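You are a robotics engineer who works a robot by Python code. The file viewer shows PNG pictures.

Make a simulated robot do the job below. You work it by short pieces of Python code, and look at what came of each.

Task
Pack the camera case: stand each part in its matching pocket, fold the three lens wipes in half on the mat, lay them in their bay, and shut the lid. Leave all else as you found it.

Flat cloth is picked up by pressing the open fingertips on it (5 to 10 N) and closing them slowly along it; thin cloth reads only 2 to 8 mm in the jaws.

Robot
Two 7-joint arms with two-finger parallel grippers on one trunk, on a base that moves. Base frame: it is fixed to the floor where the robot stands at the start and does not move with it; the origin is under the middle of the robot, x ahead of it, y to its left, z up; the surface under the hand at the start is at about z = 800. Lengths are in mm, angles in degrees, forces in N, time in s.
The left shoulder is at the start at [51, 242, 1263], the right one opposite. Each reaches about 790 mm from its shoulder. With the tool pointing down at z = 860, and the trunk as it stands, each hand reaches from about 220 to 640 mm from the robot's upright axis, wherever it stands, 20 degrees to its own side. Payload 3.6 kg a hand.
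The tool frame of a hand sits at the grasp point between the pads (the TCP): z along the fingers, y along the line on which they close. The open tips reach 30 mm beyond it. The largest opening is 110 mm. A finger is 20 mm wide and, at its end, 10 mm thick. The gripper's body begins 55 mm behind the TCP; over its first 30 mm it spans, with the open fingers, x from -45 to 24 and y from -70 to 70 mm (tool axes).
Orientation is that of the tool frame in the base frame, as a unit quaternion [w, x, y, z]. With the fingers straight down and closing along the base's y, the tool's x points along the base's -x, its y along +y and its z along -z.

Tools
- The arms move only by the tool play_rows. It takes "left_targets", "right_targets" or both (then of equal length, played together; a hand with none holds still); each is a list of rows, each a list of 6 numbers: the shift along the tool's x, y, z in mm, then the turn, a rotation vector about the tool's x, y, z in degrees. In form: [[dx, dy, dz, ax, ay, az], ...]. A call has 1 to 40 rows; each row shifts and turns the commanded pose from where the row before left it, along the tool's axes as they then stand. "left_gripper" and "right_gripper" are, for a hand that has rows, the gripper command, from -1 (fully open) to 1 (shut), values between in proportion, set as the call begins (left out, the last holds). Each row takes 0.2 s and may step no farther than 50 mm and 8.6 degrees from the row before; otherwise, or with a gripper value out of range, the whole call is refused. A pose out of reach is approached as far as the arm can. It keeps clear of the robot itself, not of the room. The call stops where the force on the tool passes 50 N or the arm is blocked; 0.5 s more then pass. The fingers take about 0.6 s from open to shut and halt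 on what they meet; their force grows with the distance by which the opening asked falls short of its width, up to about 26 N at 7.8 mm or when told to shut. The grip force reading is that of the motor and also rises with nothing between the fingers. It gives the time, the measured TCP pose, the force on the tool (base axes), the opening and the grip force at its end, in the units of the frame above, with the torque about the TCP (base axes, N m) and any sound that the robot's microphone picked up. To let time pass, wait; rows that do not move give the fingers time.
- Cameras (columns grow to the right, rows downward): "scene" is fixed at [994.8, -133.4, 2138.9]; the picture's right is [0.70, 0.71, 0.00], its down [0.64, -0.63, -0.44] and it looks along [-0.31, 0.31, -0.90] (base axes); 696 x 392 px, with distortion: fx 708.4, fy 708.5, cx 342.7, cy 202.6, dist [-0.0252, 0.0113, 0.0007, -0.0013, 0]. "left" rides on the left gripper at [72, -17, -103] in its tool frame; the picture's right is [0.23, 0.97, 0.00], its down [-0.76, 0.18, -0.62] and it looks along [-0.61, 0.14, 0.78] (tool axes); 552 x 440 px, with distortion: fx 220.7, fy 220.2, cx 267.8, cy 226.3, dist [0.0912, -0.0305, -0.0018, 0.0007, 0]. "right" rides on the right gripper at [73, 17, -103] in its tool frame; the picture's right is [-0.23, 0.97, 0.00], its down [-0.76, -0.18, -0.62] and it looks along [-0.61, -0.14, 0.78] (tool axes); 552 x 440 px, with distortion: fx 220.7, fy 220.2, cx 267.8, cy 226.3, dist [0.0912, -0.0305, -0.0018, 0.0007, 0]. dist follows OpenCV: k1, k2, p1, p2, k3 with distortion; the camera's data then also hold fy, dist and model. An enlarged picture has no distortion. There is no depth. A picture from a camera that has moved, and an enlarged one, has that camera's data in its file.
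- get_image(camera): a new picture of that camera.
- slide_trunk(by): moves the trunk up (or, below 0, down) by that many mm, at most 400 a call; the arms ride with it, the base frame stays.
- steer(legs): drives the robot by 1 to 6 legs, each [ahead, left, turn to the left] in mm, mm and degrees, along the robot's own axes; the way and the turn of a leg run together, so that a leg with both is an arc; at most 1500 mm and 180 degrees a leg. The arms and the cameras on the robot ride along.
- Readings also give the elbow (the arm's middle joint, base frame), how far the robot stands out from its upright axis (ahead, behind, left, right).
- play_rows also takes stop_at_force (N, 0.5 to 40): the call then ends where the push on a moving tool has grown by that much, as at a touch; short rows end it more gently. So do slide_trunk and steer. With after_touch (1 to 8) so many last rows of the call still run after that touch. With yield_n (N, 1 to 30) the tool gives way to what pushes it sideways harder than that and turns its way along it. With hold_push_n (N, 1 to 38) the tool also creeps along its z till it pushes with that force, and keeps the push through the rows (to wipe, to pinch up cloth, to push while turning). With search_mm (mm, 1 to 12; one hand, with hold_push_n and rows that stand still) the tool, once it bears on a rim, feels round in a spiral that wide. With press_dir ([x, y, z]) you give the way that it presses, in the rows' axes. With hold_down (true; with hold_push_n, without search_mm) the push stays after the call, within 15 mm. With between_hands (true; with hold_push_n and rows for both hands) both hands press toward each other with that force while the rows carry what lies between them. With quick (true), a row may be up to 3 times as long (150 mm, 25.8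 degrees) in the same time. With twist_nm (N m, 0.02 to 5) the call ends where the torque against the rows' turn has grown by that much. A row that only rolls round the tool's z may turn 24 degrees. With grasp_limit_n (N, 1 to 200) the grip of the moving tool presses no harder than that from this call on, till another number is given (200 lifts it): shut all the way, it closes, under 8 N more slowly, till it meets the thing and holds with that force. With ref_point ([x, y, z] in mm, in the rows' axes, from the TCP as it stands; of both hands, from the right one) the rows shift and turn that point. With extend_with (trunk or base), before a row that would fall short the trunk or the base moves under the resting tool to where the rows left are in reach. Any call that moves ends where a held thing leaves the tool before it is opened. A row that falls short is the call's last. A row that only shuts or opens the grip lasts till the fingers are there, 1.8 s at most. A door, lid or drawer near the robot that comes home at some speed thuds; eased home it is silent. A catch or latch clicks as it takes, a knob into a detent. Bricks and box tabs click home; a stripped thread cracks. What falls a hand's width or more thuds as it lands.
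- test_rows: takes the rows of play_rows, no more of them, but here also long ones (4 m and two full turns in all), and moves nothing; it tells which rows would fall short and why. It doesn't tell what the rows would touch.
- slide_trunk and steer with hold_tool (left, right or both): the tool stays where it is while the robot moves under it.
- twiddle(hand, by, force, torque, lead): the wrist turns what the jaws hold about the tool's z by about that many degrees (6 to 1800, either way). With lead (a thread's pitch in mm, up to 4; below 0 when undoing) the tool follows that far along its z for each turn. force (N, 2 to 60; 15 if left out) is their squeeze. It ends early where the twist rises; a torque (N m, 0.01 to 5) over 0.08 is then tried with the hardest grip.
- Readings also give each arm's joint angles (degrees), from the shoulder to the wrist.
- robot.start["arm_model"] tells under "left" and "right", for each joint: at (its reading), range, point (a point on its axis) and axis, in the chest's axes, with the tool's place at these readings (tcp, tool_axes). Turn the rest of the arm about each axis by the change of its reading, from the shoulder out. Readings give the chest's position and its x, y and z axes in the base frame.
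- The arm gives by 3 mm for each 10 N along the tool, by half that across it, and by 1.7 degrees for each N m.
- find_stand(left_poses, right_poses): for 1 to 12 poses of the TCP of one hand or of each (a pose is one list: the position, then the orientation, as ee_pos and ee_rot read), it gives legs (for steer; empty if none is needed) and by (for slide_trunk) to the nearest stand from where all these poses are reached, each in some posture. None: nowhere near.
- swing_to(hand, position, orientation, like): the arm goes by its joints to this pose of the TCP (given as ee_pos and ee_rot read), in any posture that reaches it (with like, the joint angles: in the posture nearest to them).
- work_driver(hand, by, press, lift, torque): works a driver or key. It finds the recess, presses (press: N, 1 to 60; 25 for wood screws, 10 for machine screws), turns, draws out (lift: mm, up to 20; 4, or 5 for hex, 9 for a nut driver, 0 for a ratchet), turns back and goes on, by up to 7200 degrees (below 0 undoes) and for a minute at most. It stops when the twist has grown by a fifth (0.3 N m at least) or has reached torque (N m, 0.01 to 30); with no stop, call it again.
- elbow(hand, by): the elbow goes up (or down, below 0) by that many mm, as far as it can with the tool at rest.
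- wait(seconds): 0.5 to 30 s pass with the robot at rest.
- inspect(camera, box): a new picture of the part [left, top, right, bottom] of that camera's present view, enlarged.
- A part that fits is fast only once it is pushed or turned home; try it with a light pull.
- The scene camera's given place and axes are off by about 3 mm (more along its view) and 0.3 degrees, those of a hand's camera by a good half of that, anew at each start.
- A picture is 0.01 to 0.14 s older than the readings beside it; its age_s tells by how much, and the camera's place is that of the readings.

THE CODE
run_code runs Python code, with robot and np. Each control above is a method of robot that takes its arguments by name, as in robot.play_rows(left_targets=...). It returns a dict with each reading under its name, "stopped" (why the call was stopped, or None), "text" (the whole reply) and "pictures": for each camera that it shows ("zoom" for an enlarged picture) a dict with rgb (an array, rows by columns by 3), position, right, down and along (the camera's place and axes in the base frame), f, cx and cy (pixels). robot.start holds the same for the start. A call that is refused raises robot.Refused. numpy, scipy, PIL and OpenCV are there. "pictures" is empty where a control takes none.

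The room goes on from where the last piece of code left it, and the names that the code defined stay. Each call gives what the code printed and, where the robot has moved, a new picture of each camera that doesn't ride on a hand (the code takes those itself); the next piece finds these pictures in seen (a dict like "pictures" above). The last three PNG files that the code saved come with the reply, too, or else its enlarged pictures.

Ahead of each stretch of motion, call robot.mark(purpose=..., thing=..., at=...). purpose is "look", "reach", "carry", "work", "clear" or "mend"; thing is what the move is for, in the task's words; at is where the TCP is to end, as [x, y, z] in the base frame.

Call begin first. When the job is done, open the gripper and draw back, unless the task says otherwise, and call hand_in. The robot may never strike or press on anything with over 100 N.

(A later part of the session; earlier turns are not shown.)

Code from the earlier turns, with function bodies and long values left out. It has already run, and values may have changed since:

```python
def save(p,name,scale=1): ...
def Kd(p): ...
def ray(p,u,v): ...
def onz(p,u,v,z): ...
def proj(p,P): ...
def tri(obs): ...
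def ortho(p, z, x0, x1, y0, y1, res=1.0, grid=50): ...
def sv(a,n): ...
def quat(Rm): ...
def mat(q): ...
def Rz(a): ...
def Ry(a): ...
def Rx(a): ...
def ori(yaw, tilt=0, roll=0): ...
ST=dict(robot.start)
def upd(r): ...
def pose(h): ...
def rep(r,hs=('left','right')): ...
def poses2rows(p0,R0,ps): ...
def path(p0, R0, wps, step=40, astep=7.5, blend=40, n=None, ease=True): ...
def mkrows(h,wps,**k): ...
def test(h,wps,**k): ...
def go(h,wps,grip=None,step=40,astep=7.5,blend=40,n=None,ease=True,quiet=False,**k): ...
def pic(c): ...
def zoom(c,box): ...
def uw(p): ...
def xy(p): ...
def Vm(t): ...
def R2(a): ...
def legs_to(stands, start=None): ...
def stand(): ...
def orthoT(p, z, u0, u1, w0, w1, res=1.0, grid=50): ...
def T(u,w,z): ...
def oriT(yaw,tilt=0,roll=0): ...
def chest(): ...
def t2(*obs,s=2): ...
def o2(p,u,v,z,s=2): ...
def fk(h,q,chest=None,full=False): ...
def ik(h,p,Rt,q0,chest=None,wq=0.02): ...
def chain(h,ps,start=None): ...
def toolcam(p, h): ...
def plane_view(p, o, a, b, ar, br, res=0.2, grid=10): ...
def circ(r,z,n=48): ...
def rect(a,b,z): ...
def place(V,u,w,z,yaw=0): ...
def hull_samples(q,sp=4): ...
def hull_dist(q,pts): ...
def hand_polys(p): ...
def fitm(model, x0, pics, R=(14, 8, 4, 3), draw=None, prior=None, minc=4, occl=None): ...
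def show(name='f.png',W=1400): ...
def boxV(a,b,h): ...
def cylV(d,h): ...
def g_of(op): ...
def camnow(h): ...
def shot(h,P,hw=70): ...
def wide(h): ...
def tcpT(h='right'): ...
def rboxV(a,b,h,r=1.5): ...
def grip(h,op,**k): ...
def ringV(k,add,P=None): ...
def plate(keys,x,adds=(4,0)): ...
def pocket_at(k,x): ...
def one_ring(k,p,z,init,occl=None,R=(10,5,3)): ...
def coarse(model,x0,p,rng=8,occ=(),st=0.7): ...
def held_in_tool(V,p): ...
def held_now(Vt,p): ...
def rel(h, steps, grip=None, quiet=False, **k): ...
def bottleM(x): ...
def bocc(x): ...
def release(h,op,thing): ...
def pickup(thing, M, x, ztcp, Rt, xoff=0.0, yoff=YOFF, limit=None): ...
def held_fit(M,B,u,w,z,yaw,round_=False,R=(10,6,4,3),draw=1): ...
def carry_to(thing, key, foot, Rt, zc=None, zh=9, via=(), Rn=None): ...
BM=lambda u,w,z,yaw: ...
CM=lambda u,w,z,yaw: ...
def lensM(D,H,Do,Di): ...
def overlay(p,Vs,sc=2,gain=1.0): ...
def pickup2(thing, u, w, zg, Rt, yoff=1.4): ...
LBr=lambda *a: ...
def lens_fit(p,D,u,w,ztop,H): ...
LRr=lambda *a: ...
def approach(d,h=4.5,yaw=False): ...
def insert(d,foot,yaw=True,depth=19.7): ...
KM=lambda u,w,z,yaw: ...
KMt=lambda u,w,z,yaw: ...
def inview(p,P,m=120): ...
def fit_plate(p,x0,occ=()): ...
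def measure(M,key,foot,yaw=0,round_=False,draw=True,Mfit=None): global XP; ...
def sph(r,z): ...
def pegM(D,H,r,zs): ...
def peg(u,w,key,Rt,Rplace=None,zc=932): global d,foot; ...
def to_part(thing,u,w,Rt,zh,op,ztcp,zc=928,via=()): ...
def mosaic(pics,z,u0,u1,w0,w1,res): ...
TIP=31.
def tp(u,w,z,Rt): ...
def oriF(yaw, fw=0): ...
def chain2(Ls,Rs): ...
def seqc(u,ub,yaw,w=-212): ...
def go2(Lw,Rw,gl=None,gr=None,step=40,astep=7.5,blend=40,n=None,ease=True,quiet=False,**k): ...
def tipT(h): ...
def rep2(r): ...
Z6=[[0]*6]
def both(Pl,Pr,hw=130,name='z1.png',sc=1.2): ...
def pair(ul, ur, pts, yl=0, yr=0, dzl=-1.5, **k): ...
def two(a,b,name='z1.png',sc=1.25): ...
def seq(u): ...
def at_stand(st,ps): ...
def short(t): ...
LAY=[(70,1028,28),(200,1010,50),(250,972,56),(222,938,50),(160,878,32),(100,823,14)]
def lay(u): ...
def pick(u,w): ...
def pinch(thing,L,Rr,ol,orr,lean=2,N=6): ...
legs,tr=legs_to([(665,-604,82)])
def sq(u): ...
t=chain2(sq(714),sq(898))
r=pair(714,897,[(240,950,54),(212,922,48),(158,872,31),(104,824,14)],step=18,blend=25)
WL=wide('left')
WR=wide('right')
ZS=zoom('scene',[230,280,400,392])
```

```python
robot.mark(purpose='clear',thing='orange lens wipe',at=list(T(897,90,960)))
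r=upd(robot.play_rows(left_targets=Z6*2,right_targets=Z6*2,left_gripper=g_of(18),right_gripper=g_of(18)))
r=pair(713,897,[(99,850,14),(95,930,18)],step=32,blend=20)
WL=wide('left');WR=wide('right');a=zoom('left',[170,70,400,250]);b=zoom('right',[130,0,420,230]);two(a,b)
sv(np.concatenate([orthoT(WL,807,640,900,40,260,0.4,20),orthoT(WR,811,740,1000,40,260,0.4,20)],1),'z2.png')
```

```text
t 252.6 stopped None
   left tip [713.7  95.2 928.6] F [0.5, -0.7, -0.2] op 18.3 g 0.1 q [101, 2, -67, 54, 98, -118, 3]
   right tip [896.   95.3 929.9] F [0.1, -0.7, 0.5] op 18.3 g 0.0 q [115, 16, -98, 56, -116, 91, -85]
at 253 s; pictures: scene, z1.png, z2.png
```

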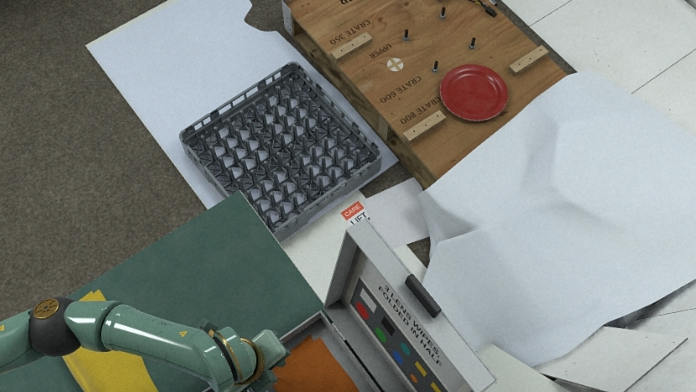

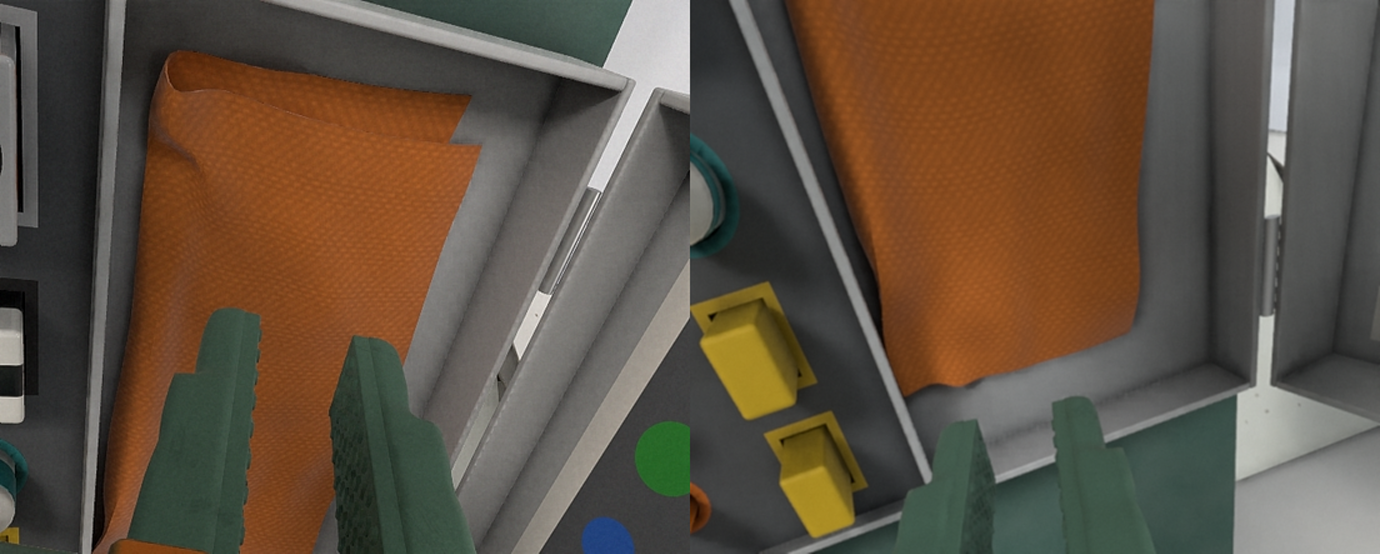

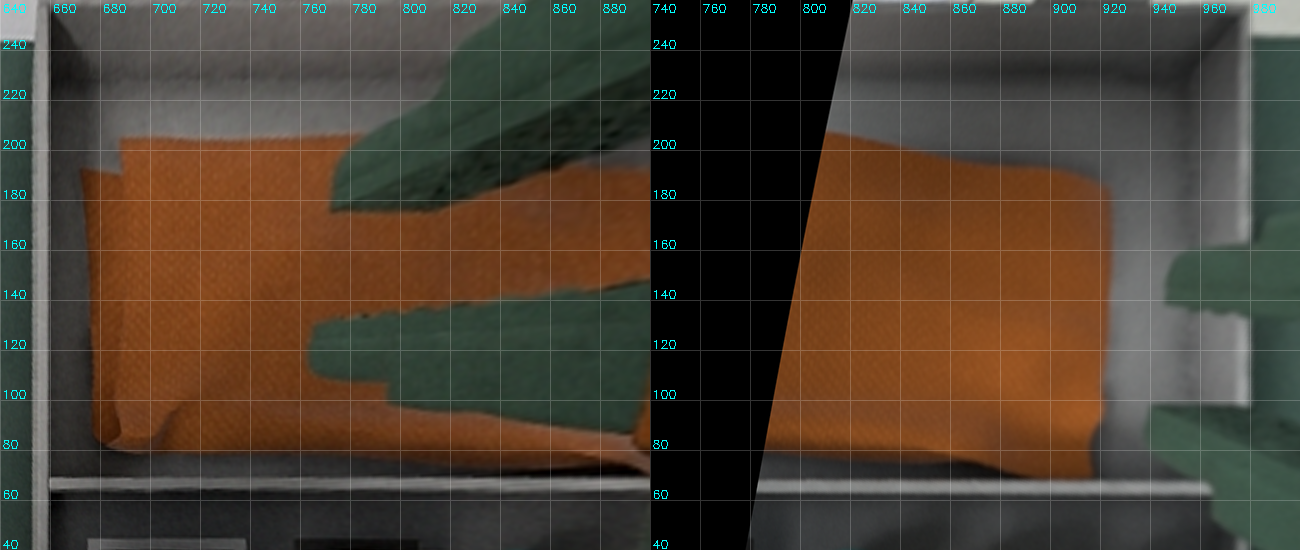

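```python
b=zoom('right',[205,100,335,190]);save(b,'z1.png',2)
```

```text
at 253 s; pictures: z1.png
```

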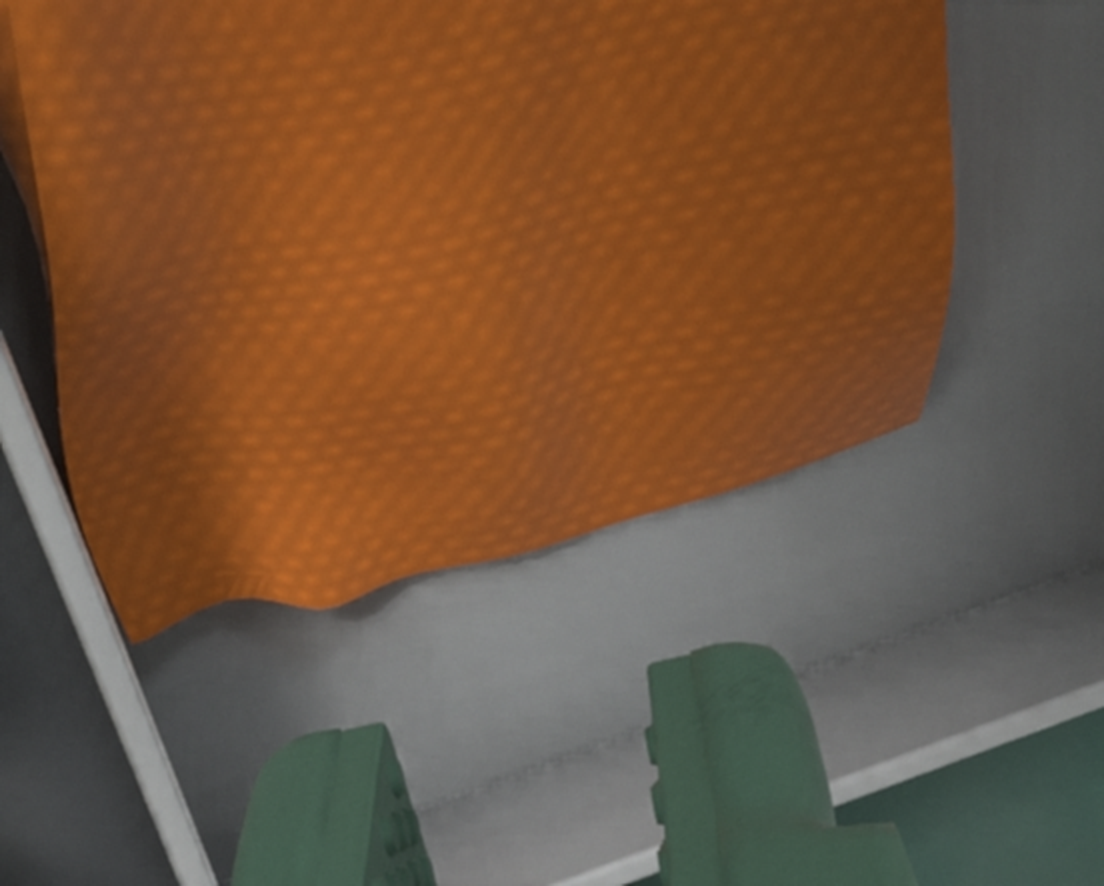

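```python
robot.mark(purpose='reach',thing='yellow lens wipe',at=list(T(568,-207,835)))
def sq(u0,u): return [tp(u0,-20,935,oriF(0,8)),tp(u,-200,890,oriF(0,0))]
t=chain2(sq(600,380),sq(784,568));print(short(t))
if t.startswith('every'):
    r=go2(sq(600,380),sq(784,568),g_of(34),g_of(34),blend=80)
    WL=wide('left');WR=wide('right');a=zoom('left',[215,90,385,230]);b=zoom('right',[160,0,400,210]);two(a,b,sc=1)
    sv(np.concatenate([orthoT(WL,803,320,560,-260,-60,0.36,20),orthoT(WR,806,440,680,-260,-60,0.36,20)],1),'z2.png')
```

```text
ok
t 255.8 stopped None
   left tip [ 379.6 -199.7  889.5] F [0.3, -0.6, -0.2] op 34.2 g 0.1 q [89, 85, -66, 139, 135, -119, 12]
   right tip [ 569.4 -200.5  888. ] F [0.0, -0.4, -0.3] op 34.2 g 0.1 q [112, -14, -90, 86, -118, 107, -32]
at 256 s; pictures: scene, z1.png, z2.png
```

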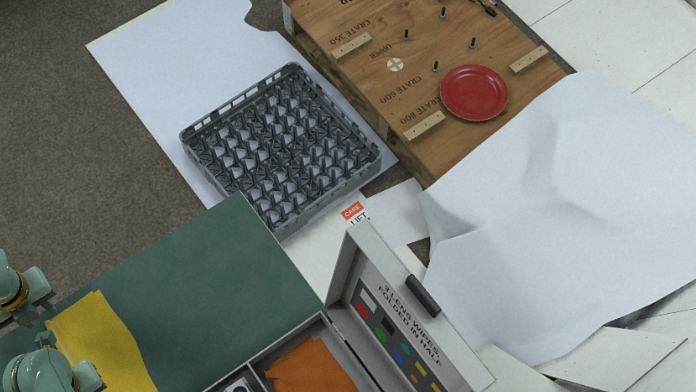

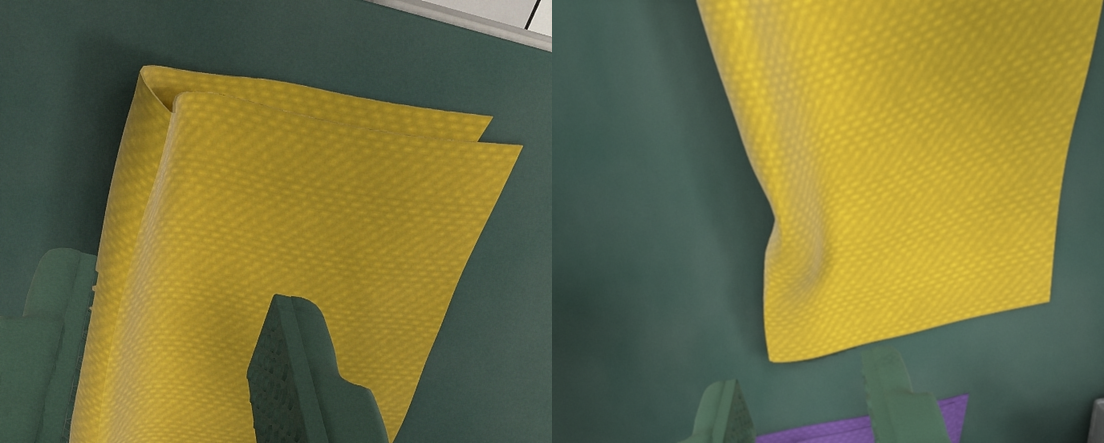

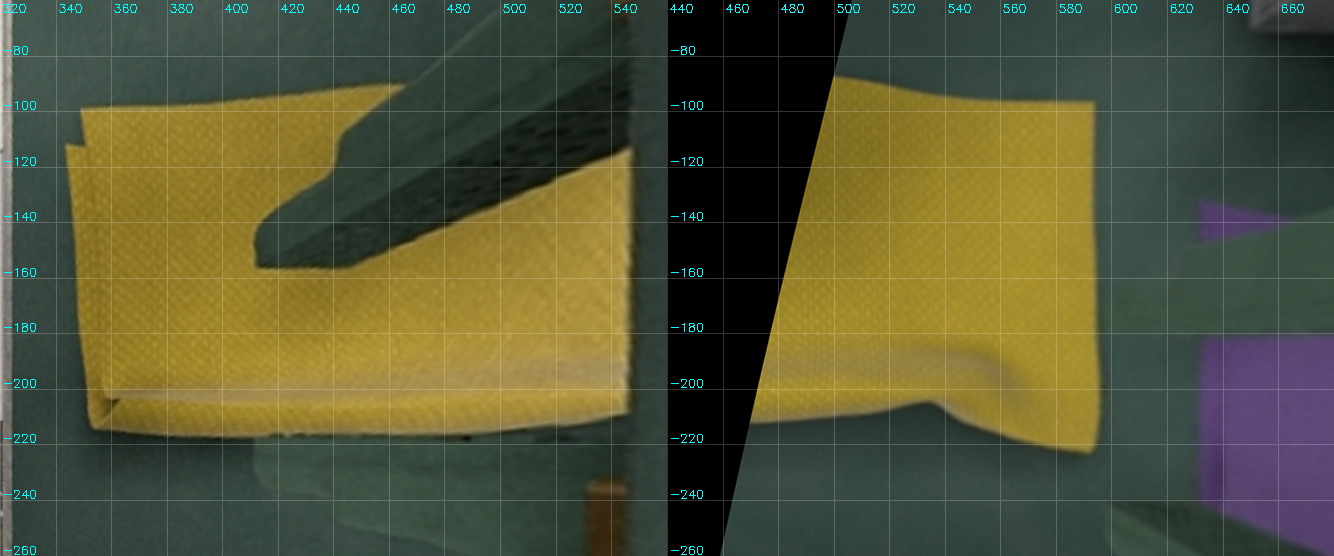

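```python
def pinch(thing,L,Rr,ol,orr,lean=2,N=5,lim=12):
    robot.mark(purpose='reach',thing=thing,at=list(T(*Rr)+[0,0,TIP-5]))
    r=go2([tp(L[0],L[1],L[2]+35,oriF(0,lean)),tp(*L,oriF(0,lean))],[tp(Rr[0],Rr[1],Rr[2]+35,oriF(0,lean)),tp(*Rr,oriF(0,lean))],g_of(ol),g_of(orr),step=28,blend=15,quiet=True)
    robot.mark(purpose='work',thing=thing,at=list(pose('right')[0]-[0,0,4]))
    for i in range(4):
        r=upd(robot.play_rows(left_targets=Z6*(6 if i==0 else 3),right_targets=Z6*(6 if i==0 else 3),hold_push_n=N))
        if min(ST['left_contact_force'][2],ST['right_contact_force'][2])>N-2.2: break
    rep2(r);both(T(*L),T(*Rr),hw=100,sc=1,name='z2.png')
    r=upd(robot.play_rows(left_targets=Z6*7,right_targets=Z6*7,hold_push_n=N,grasp_limit_n=lim,left_gripper=1,right_gripper=1));rep2(r)
    return both(T(*L),T(*Rr),hw=100,sc=1)
a,b=pinch('yellow lens wipe',(380,-207,804),(565,-207,806),34,34,lean=1)
```

```text
t 258.9 stopped None
   left tip [ 380.1 -207.3  800.6] F [-0.2, -1.4, 5.4] op 34.2 g 0.1 q [75, 86, -73, 140, 109, -100, 3]
   right tip [ 564.8 -207.   801.9] F [0.5, -0.9, 6.5] op 34.2 g 0.1 q [103, -15, -98, 87, -123, 99, -26]
t 261.9 stopped None
   left tip [ 380.4 -206.8  800.8] F [0.3, 1.1, 3.3] op 11.1 g 10.7 q [75, 86, -73, 140, 109, -100, 3]
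   right tip [ 564.7 -206.8  802.3] F [1.6, -0.1, 4.9] op 9.9 g 11.9 q [103, -15, -98, 87, -123, 99, -26]
at 262 s; pictures: scene, z2.png, z1.png
```

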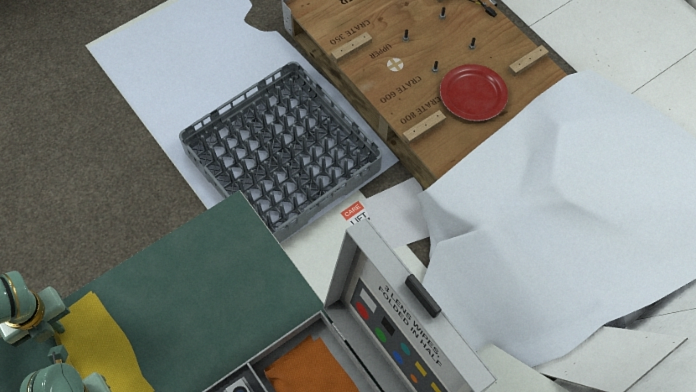

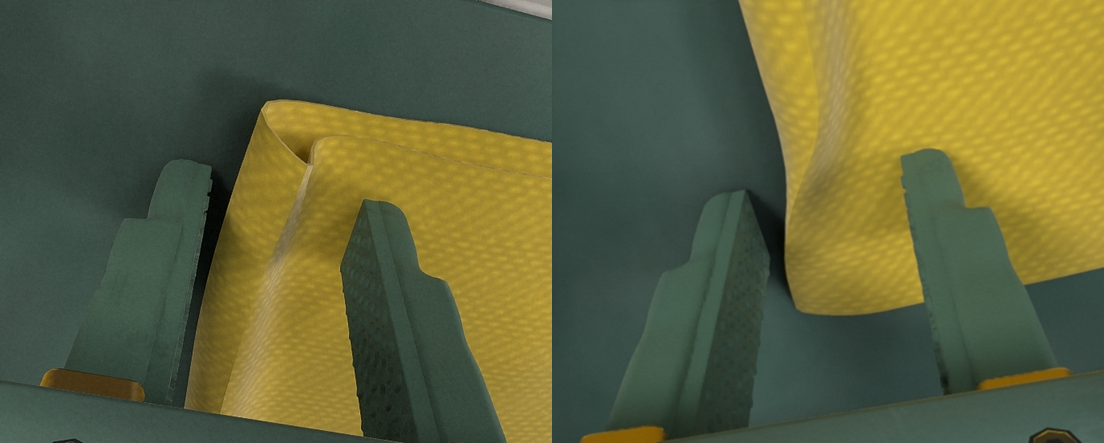

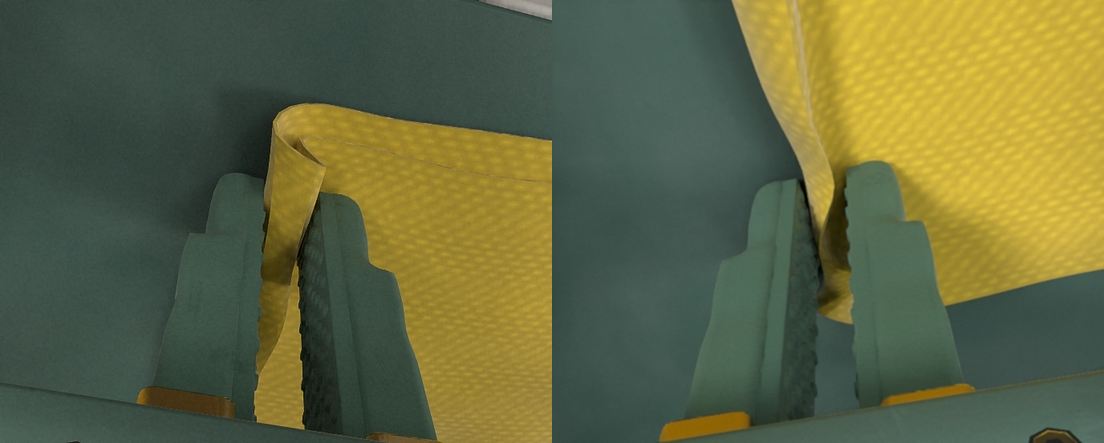

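```python
def clamp():
    rows=Z6*2+[[0,0,-1.2,0,0,0]]*3+Z6
    r=upd(robot.play_rows(left_targets=rows,right_targets=rows,grasp_limit_n=20,left_gripper=1,right_gripper=1));rep2(r)
    return min(ST['left_opening'],ST['right_opening'])>1.0
if clamp():
    robot.mark(purpose='carry',thing='yellow lens wipe',at=list(T(897,105,856)))
    r=pair(382,564,[(-190,845,3),(-120,935,8),(-105,975,14)],step=28,blend=25)
    WL=wide('left');WR=wide('right');a=zoom('left',[190,60,350,210]);b=zoom('right',[160,0,360,200]);two(a,b,sc=1)
```

```text
t 263.8 stopped None
   left tip [ 380.2 -207.4  801.8] F [0.6, -0.8, 0.4] op 2.1 g 25.9 q [75, 86, -73, 140, 109, -100, 3]
   right tip [ 564.5 -206.8  804.5] F [0.4, -1.0, 1.8] op 7.5 g 19.8 q [103, -15, -98, 87, -123, 99, -26]
t 266.0 stopped None
   left tip [ 381.4 -104.6  974. ] F [0.3, -0.8, -0.3] op 2.1 g 26.1 q [99, 75, -60, 126, 138, -130, 14]
   right tip [ 564.1 -104.8  974.1] F [-0.1, -0.6, 0.2] op 2.1 g 25.8 q [125, -16, -91, 71, -116, 106, -44]
at 267 s; pictures: scene, z1.png
```

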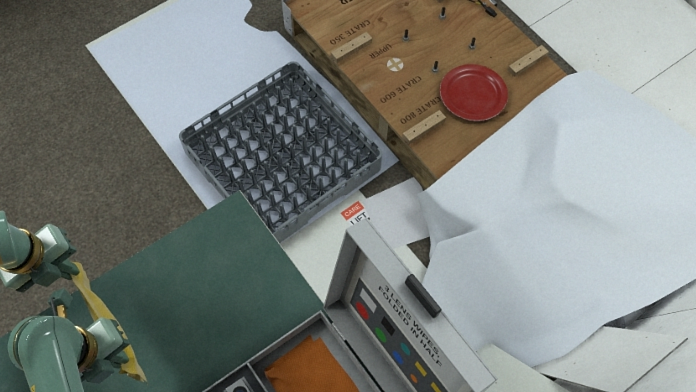

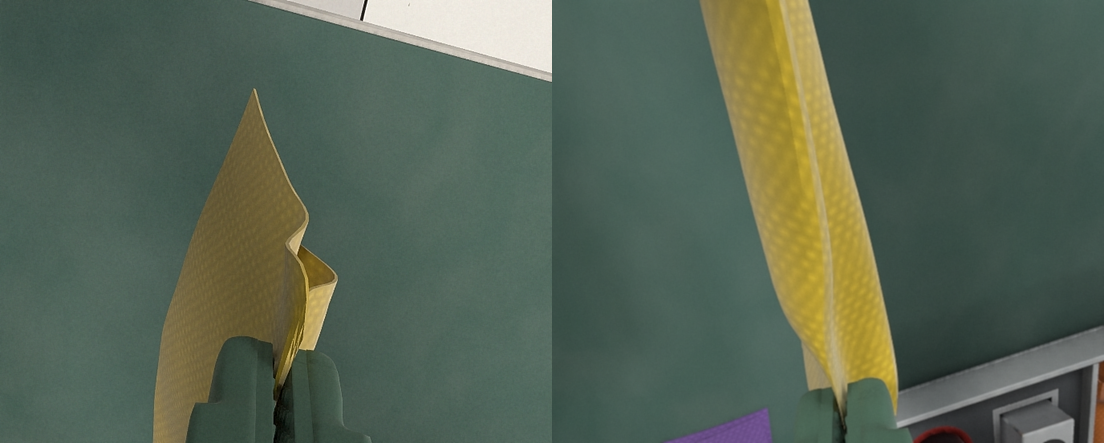

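```python
pts=[(-80,1028,20),(70,1028,28),(200,1010,50),(240,985,55)]
ul=[470,716,716,716];ur=[652,898,898,898]
t=chain2([tp(u,a[0],a[1],oriF(0,a[2])) for u,a in zip(ul,pts)],[tp(u,a[0],a[1],oriF(0,a[2])) for u,a in zip(ur,pts)]);print(short(t))
if t.startswith('every'):
    r=pair(ul,ur,pts,step=34,blend=50)
    WL=wide('left');WR=wide('right');two(WL,WR,'z2.png',1)
    if not r['stopped'] and min(ST['left_opening'],ST['right_opening'])>1:
        r=pair(716,898,[(240,950,54),(214,922,48),(162,874,31),(109,828,14)],step=18,blend=25)
        WL=wide('left');WR=wide('right');two(WL,WR)
```

```text
ok
t 271.0 stopped None
   left tip [716.2 239.4 983.5] F [0.3, -0.9, -0.4] op 2.1 g 26.2 q [103, -3, -72, 37, 52, -73, -15]
   right tip [900.4 238.  985.7] F [-0.6, -1.5, 2.6] op 2.1 g 25.6 q [108, 10, -89, 40, -130, 51, -69]
t 275.7 stopped None
   left tip [716.6 109.7 826.1] F [0.2, -0.7, 0.0] op 2.1 g 25.4 q [92, -4, -62, 39, 82, -105, -12]
   right tip [897.9 109.1 828.1] F [-0.1, -0.3, 0.4] op 2.1 g 26.0 q [104, 10, -97, 41, -115, 85, -90]
at 276 s; pictures: scene, z2.png, z1.png
```

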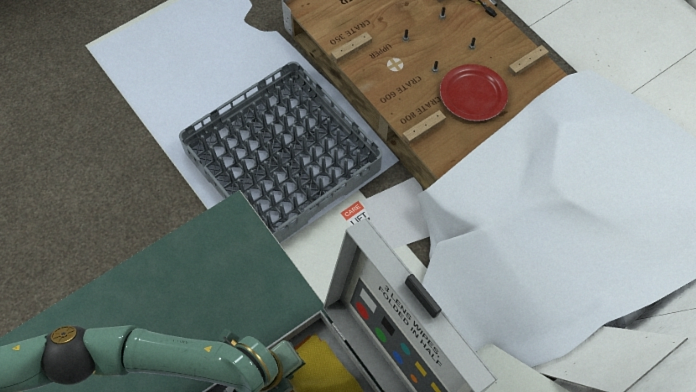

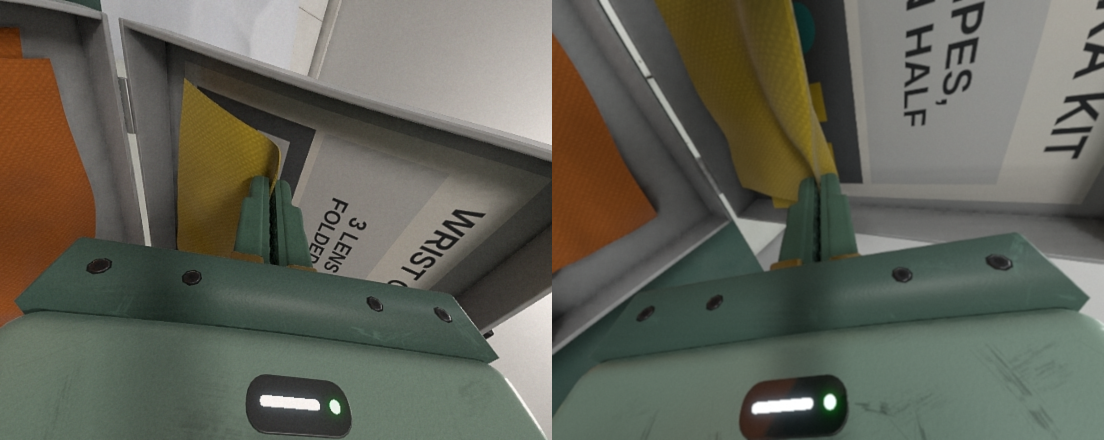

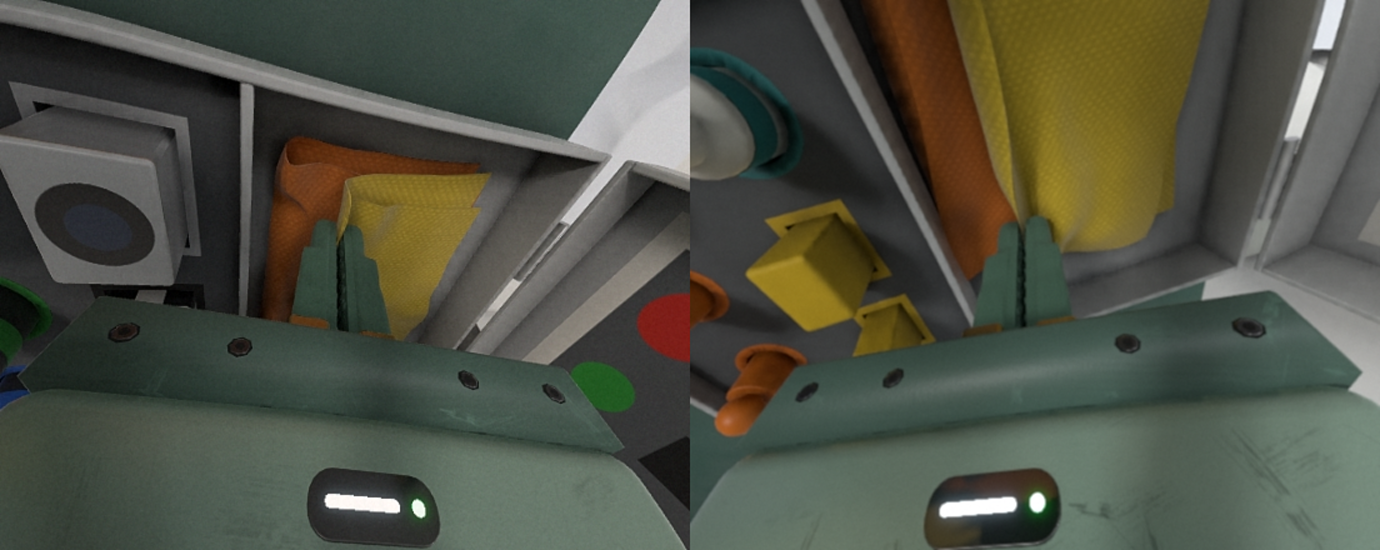

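```python
a=zoom('left',[260,110,420,280]);b=zoom('right',[270,90,410,220]);two(a,b)
sv(np.concatenate([orthoT(WL,811,640,900,40,260,0.4,20),orthoT(WR,815,740,1000,40,260,0.4,20)],1),'z2.png')
```

```text
at 276 s; pictures: z1.png, z2.png
```

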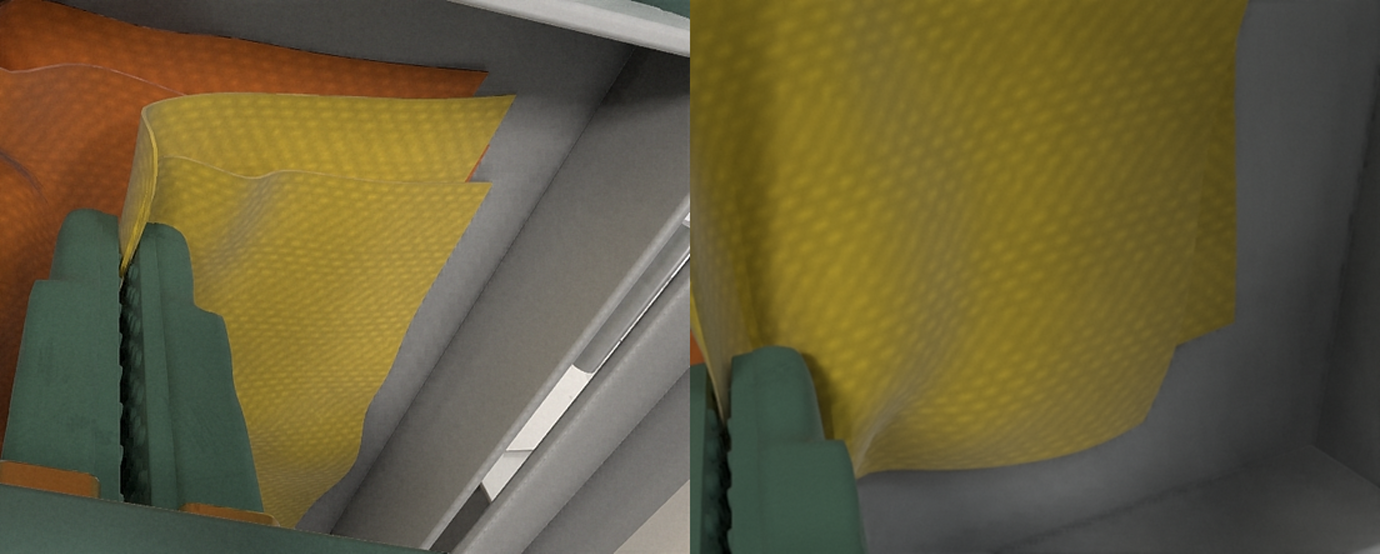

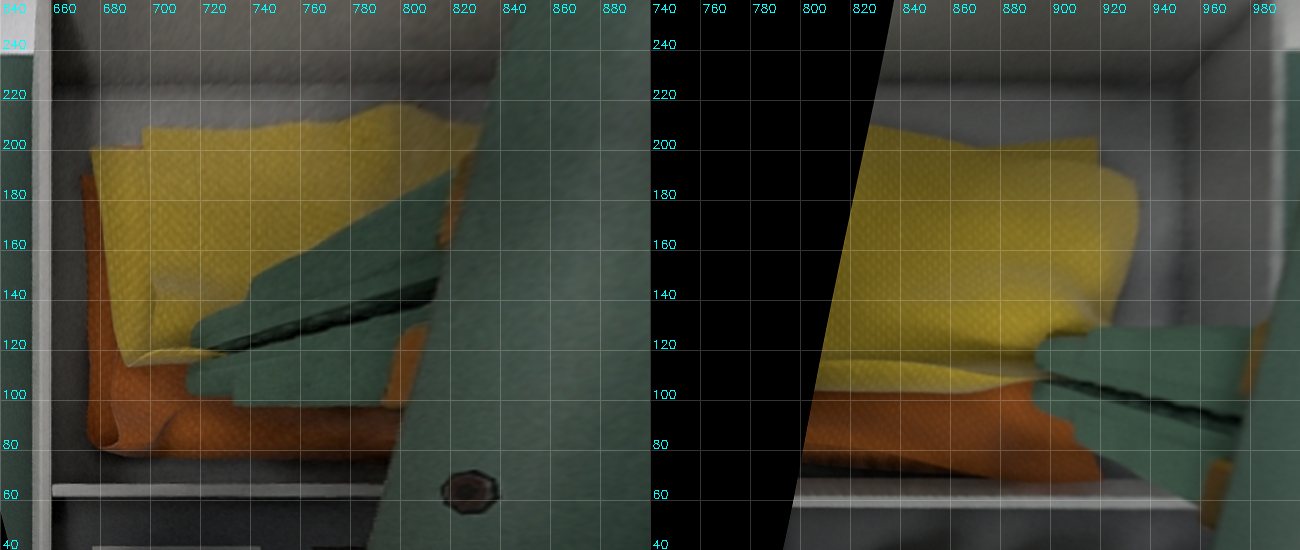

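```python
robot.mark(purpose='clear',thing='yellow lens wipe',at=list(T(897,90,960)))
r=upd(robot.play_rows(left_targets=Z6*2,right_targets=Z6*2,left_gripper=g_of(18),right_gripper=g_of(18)))
r=pair(716,898,[(103,852,14),(95,930,18)],step=32,blend=20,quiet=True)
WL=wide('left');WR=wide('right');a=zoom('left',[170,70,400,250]);b=zoom('right',[130,0,420,230]);two(a,b,'z3.png',1.1)
robot.mark(purpose='reach',thing='purple lens wipe',at=list(T(855,-255,835)))
def sq(u0,u): return [tp(u0,-60,935,oriF(0,8)),tp(u,-245,890,oriF(0,0))]
t=chain2(sq(695,668),sq(880,855));print(short(t))
if t.startswith('every'):
    r=go2(sq(695,668),sq(880,855),g_of(34),g_of(34),blend=60)
    WL=wide('left');WR=wide('right');a=zoom('left',[215,90,385,230]);b=zoom('right',[160,0,400,210]);two(a,b,sc=1)
    sv(np.concatenate([orthoT(WL,803,600,840,-300,-100,0.36,20),orthoT(WR,806,720,960,-300,-100,0.36,20)],1),'z2.png')
```

```text
ok
t 281.1 stopped None
   left tip [ 669.4 -245.4  890.1] F [0.4, -0.6, -0.6] op 34.2 g 0.1 q [101, 20, -79, 128, 136, -124, 69]
   right tip [ 853.  -245.1  889.1] F [0.0, 0.0, -0.1] op 33.9 g 0.0 q [114, 42, -92, 134, -117, 106, -39]
at 281 s; pictures: scene, z3.png, z1.png, z2.png
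```

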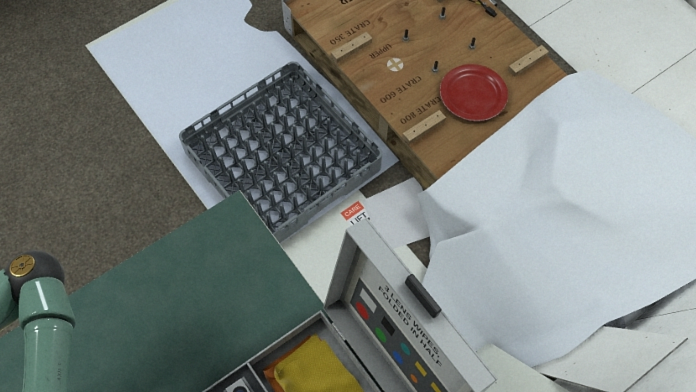

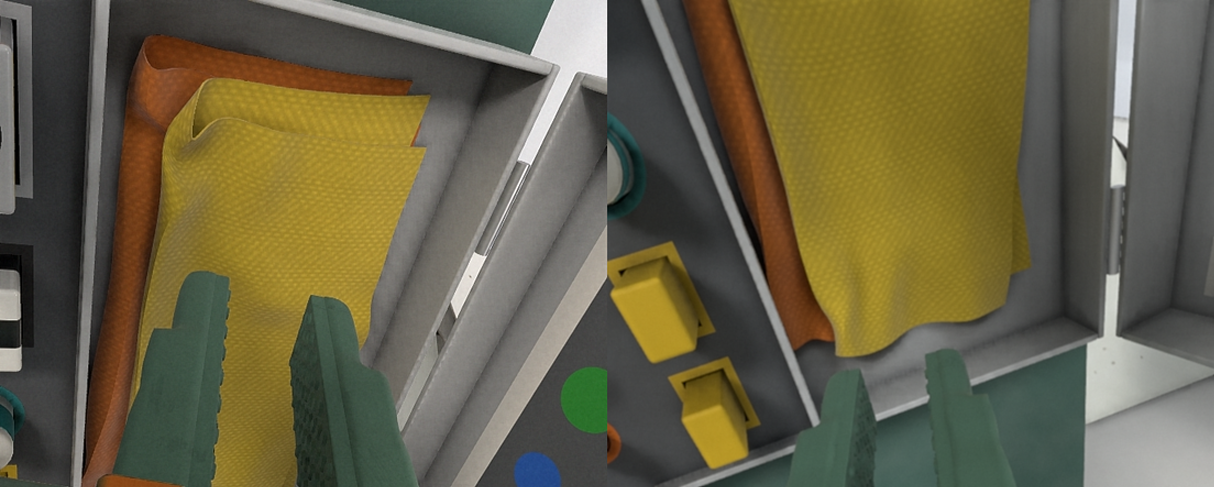

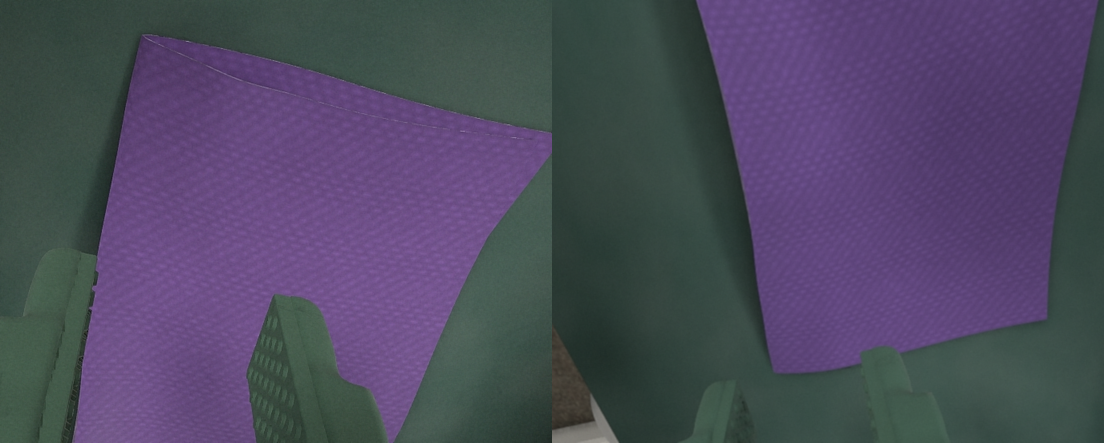

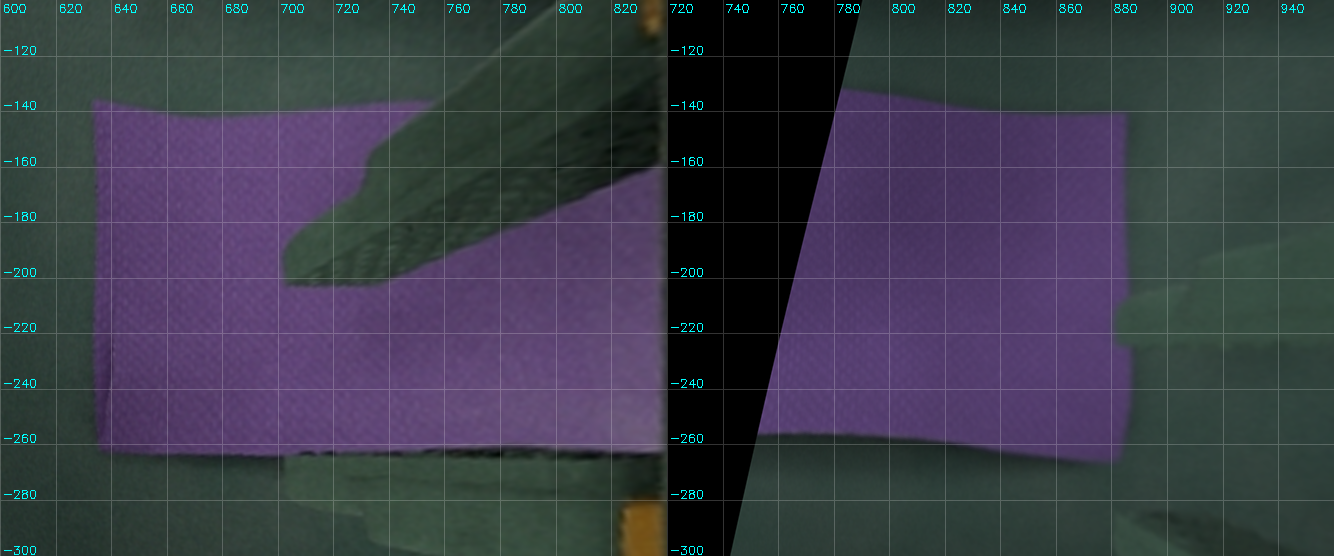

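```python
print(short(chain2(pick(668,-254),pick(855,-254))))
a,b=pinch('purple lens wipe',(668,-254,804),(855,-254,806),34,34,lean=2,lim=12)
```

```text
ok
t 284.0 stopped None
   left tip [ 667.3 -253.9  800.3] F [-0.4, -1.2, 4.8] op 34.2 g 0.0 q [86, 21, -86, 130, 116, -124, 68]
   right tip [ 854.7 -254.1  801.4] F [0.2, -0.7, 4.2] op 33.9 g 0.2 q [104, 42, -102, 136, -132, 99, -32]
t 287.1 stopped None
   left tip [ 667.7 -255.5  800.9] F [0.3, -4.1, 5.1] op 10.5 g 10.3 q [87, 21, -86, 130, 116, -123, 68]
   right tip [ 854.  -255.   801.8] F [-0.6, -1.0, 3.4] op 10.8 g 11.9 q [103, 42, -101, 136, -131, 99, -32]
at 287 s; pictures: scene, z2.png, z1.png
```

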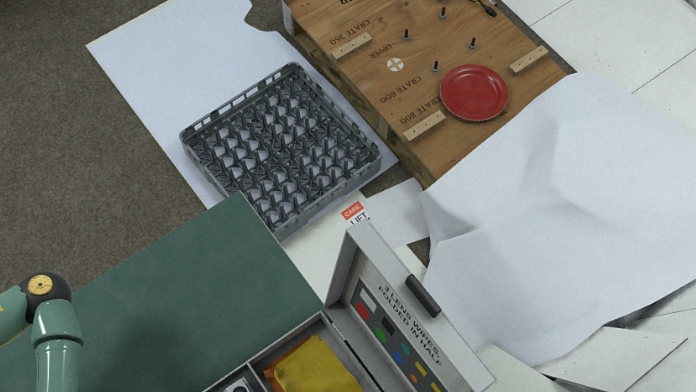

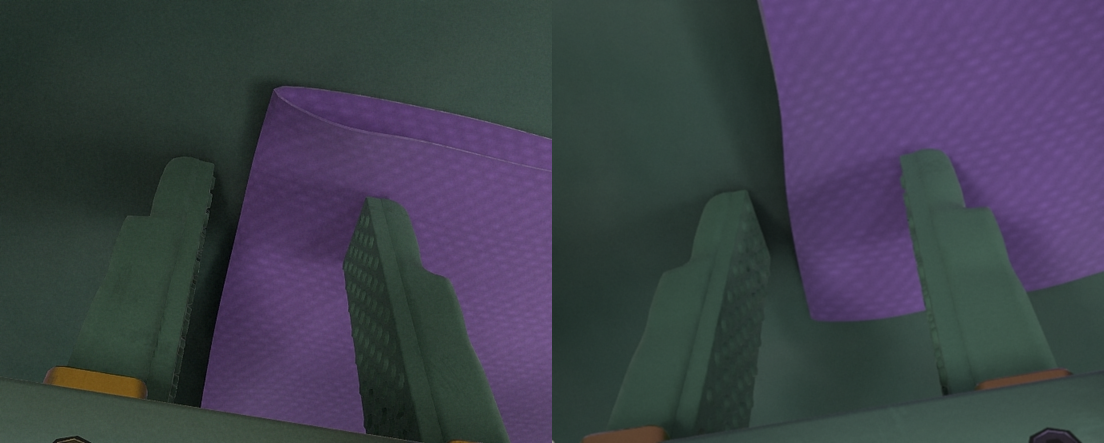

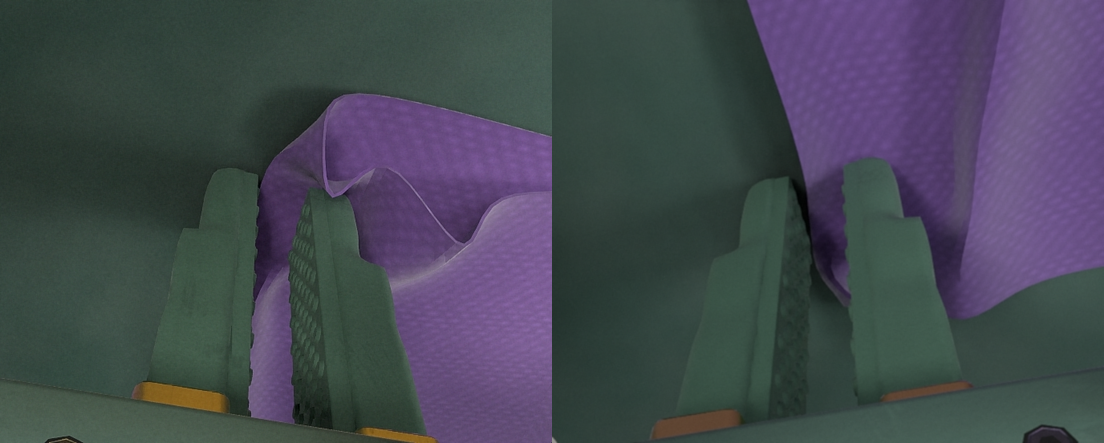

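```python
WL=wide('left');WR=wide('right');two(WL,WR,'z2.png',1.2)
a=shot('left',T(662,-240,808),60);b=shot('right',T(855,-240,808),75);two(a,b)
```

```text
at 287 s; pictures: z2.png, z1.png
```

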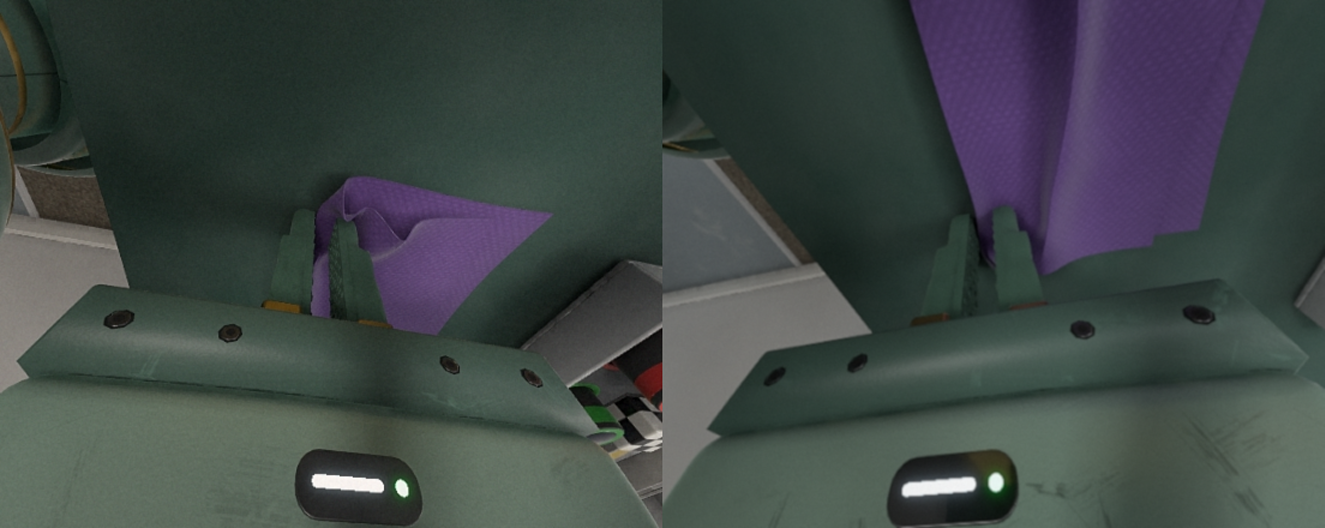

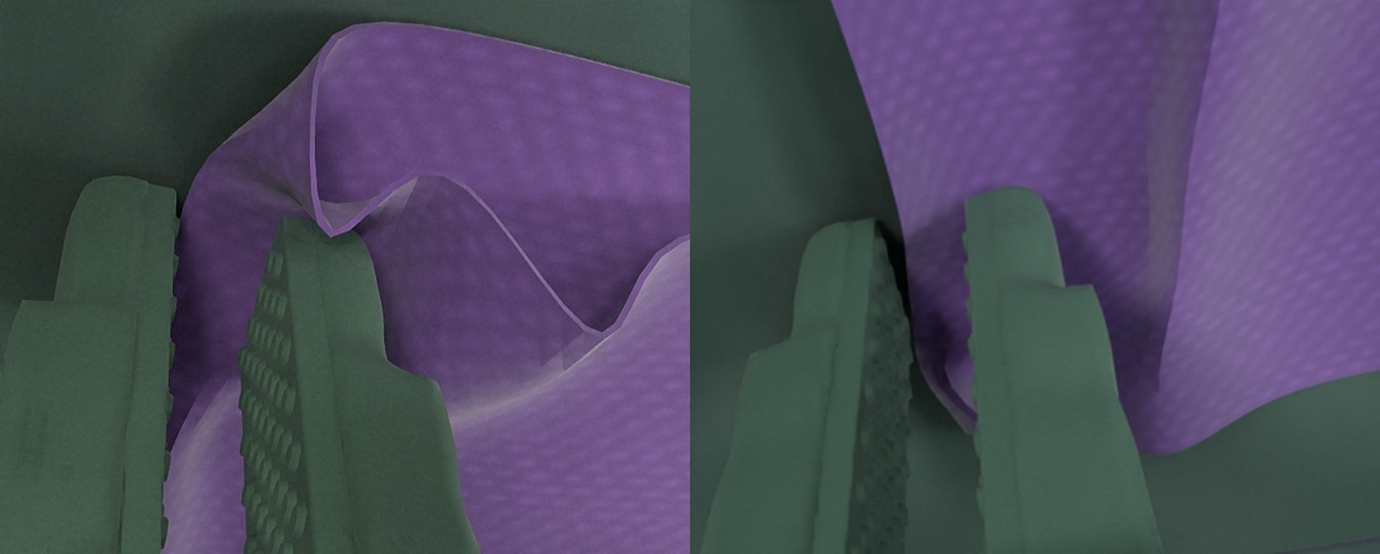

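```python
ok=clamp()
a=shot('left',T(662,-245,808),85);b=shot('right',T(855,-245,808),85);two(a,b)
```

```text
t 288.4 stopped None
   left tip [ 669.1 -255.1  804.2] F [2.8, -3.3, 6.6] op 2.1 g 21.1 q [87, 20, -86, 130, 117, -123, 68]
   right tip [ 854.2 -254.7  804.1] F [-3.2, 0.6, -0.1] op 1.8 g 26.6 q [104, 42, -101, 136, -131, 99, -32]
at 289 s; pictures: scene, z1.png
```

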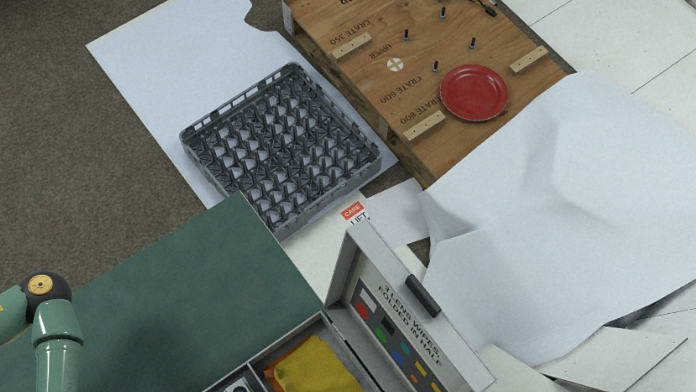

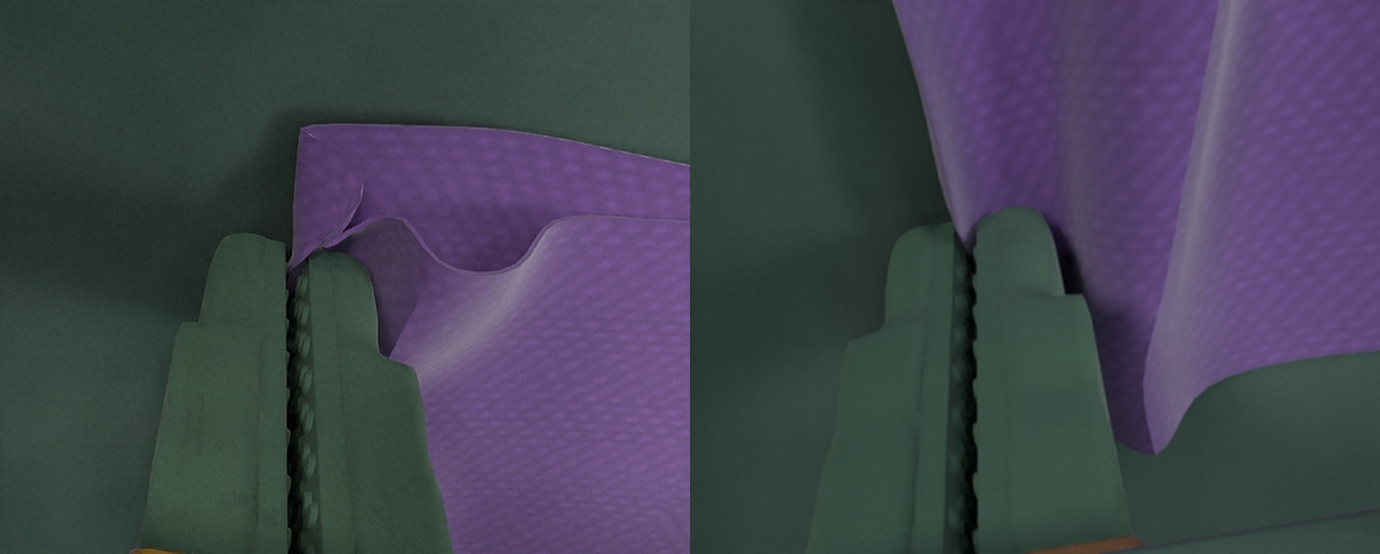

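```python
robot.mark(purpose='carry',thing='purple lens wipe',at=list(T(897,105,860)))
r=pair(672,851,[(-240,845,3),(-175,935,8),(-160,975,12)],step=26,blend=25)
WL=wide('left');WR=wide('right');a=zoom('left',[190,60,350,210]);b=zoom('right',[160,0,360,200]);two(a,b)
```

```text
t 290.8 stopped None
   left tip [ 671.  -159.8  972.1] F [0.6, -0.8, -0.4] op 1.8 g 21.0 q [113, 22, -77, 118, 140, -131, 62]
   right tip [ 851.6 -158.3  974.6] F [-0.2, -0.5, 0.0] op 1.8 g 26.0 q [124, 38, -90, 121, -117, 109, -50]
at 292 s; pictures: scene, z1.png
```

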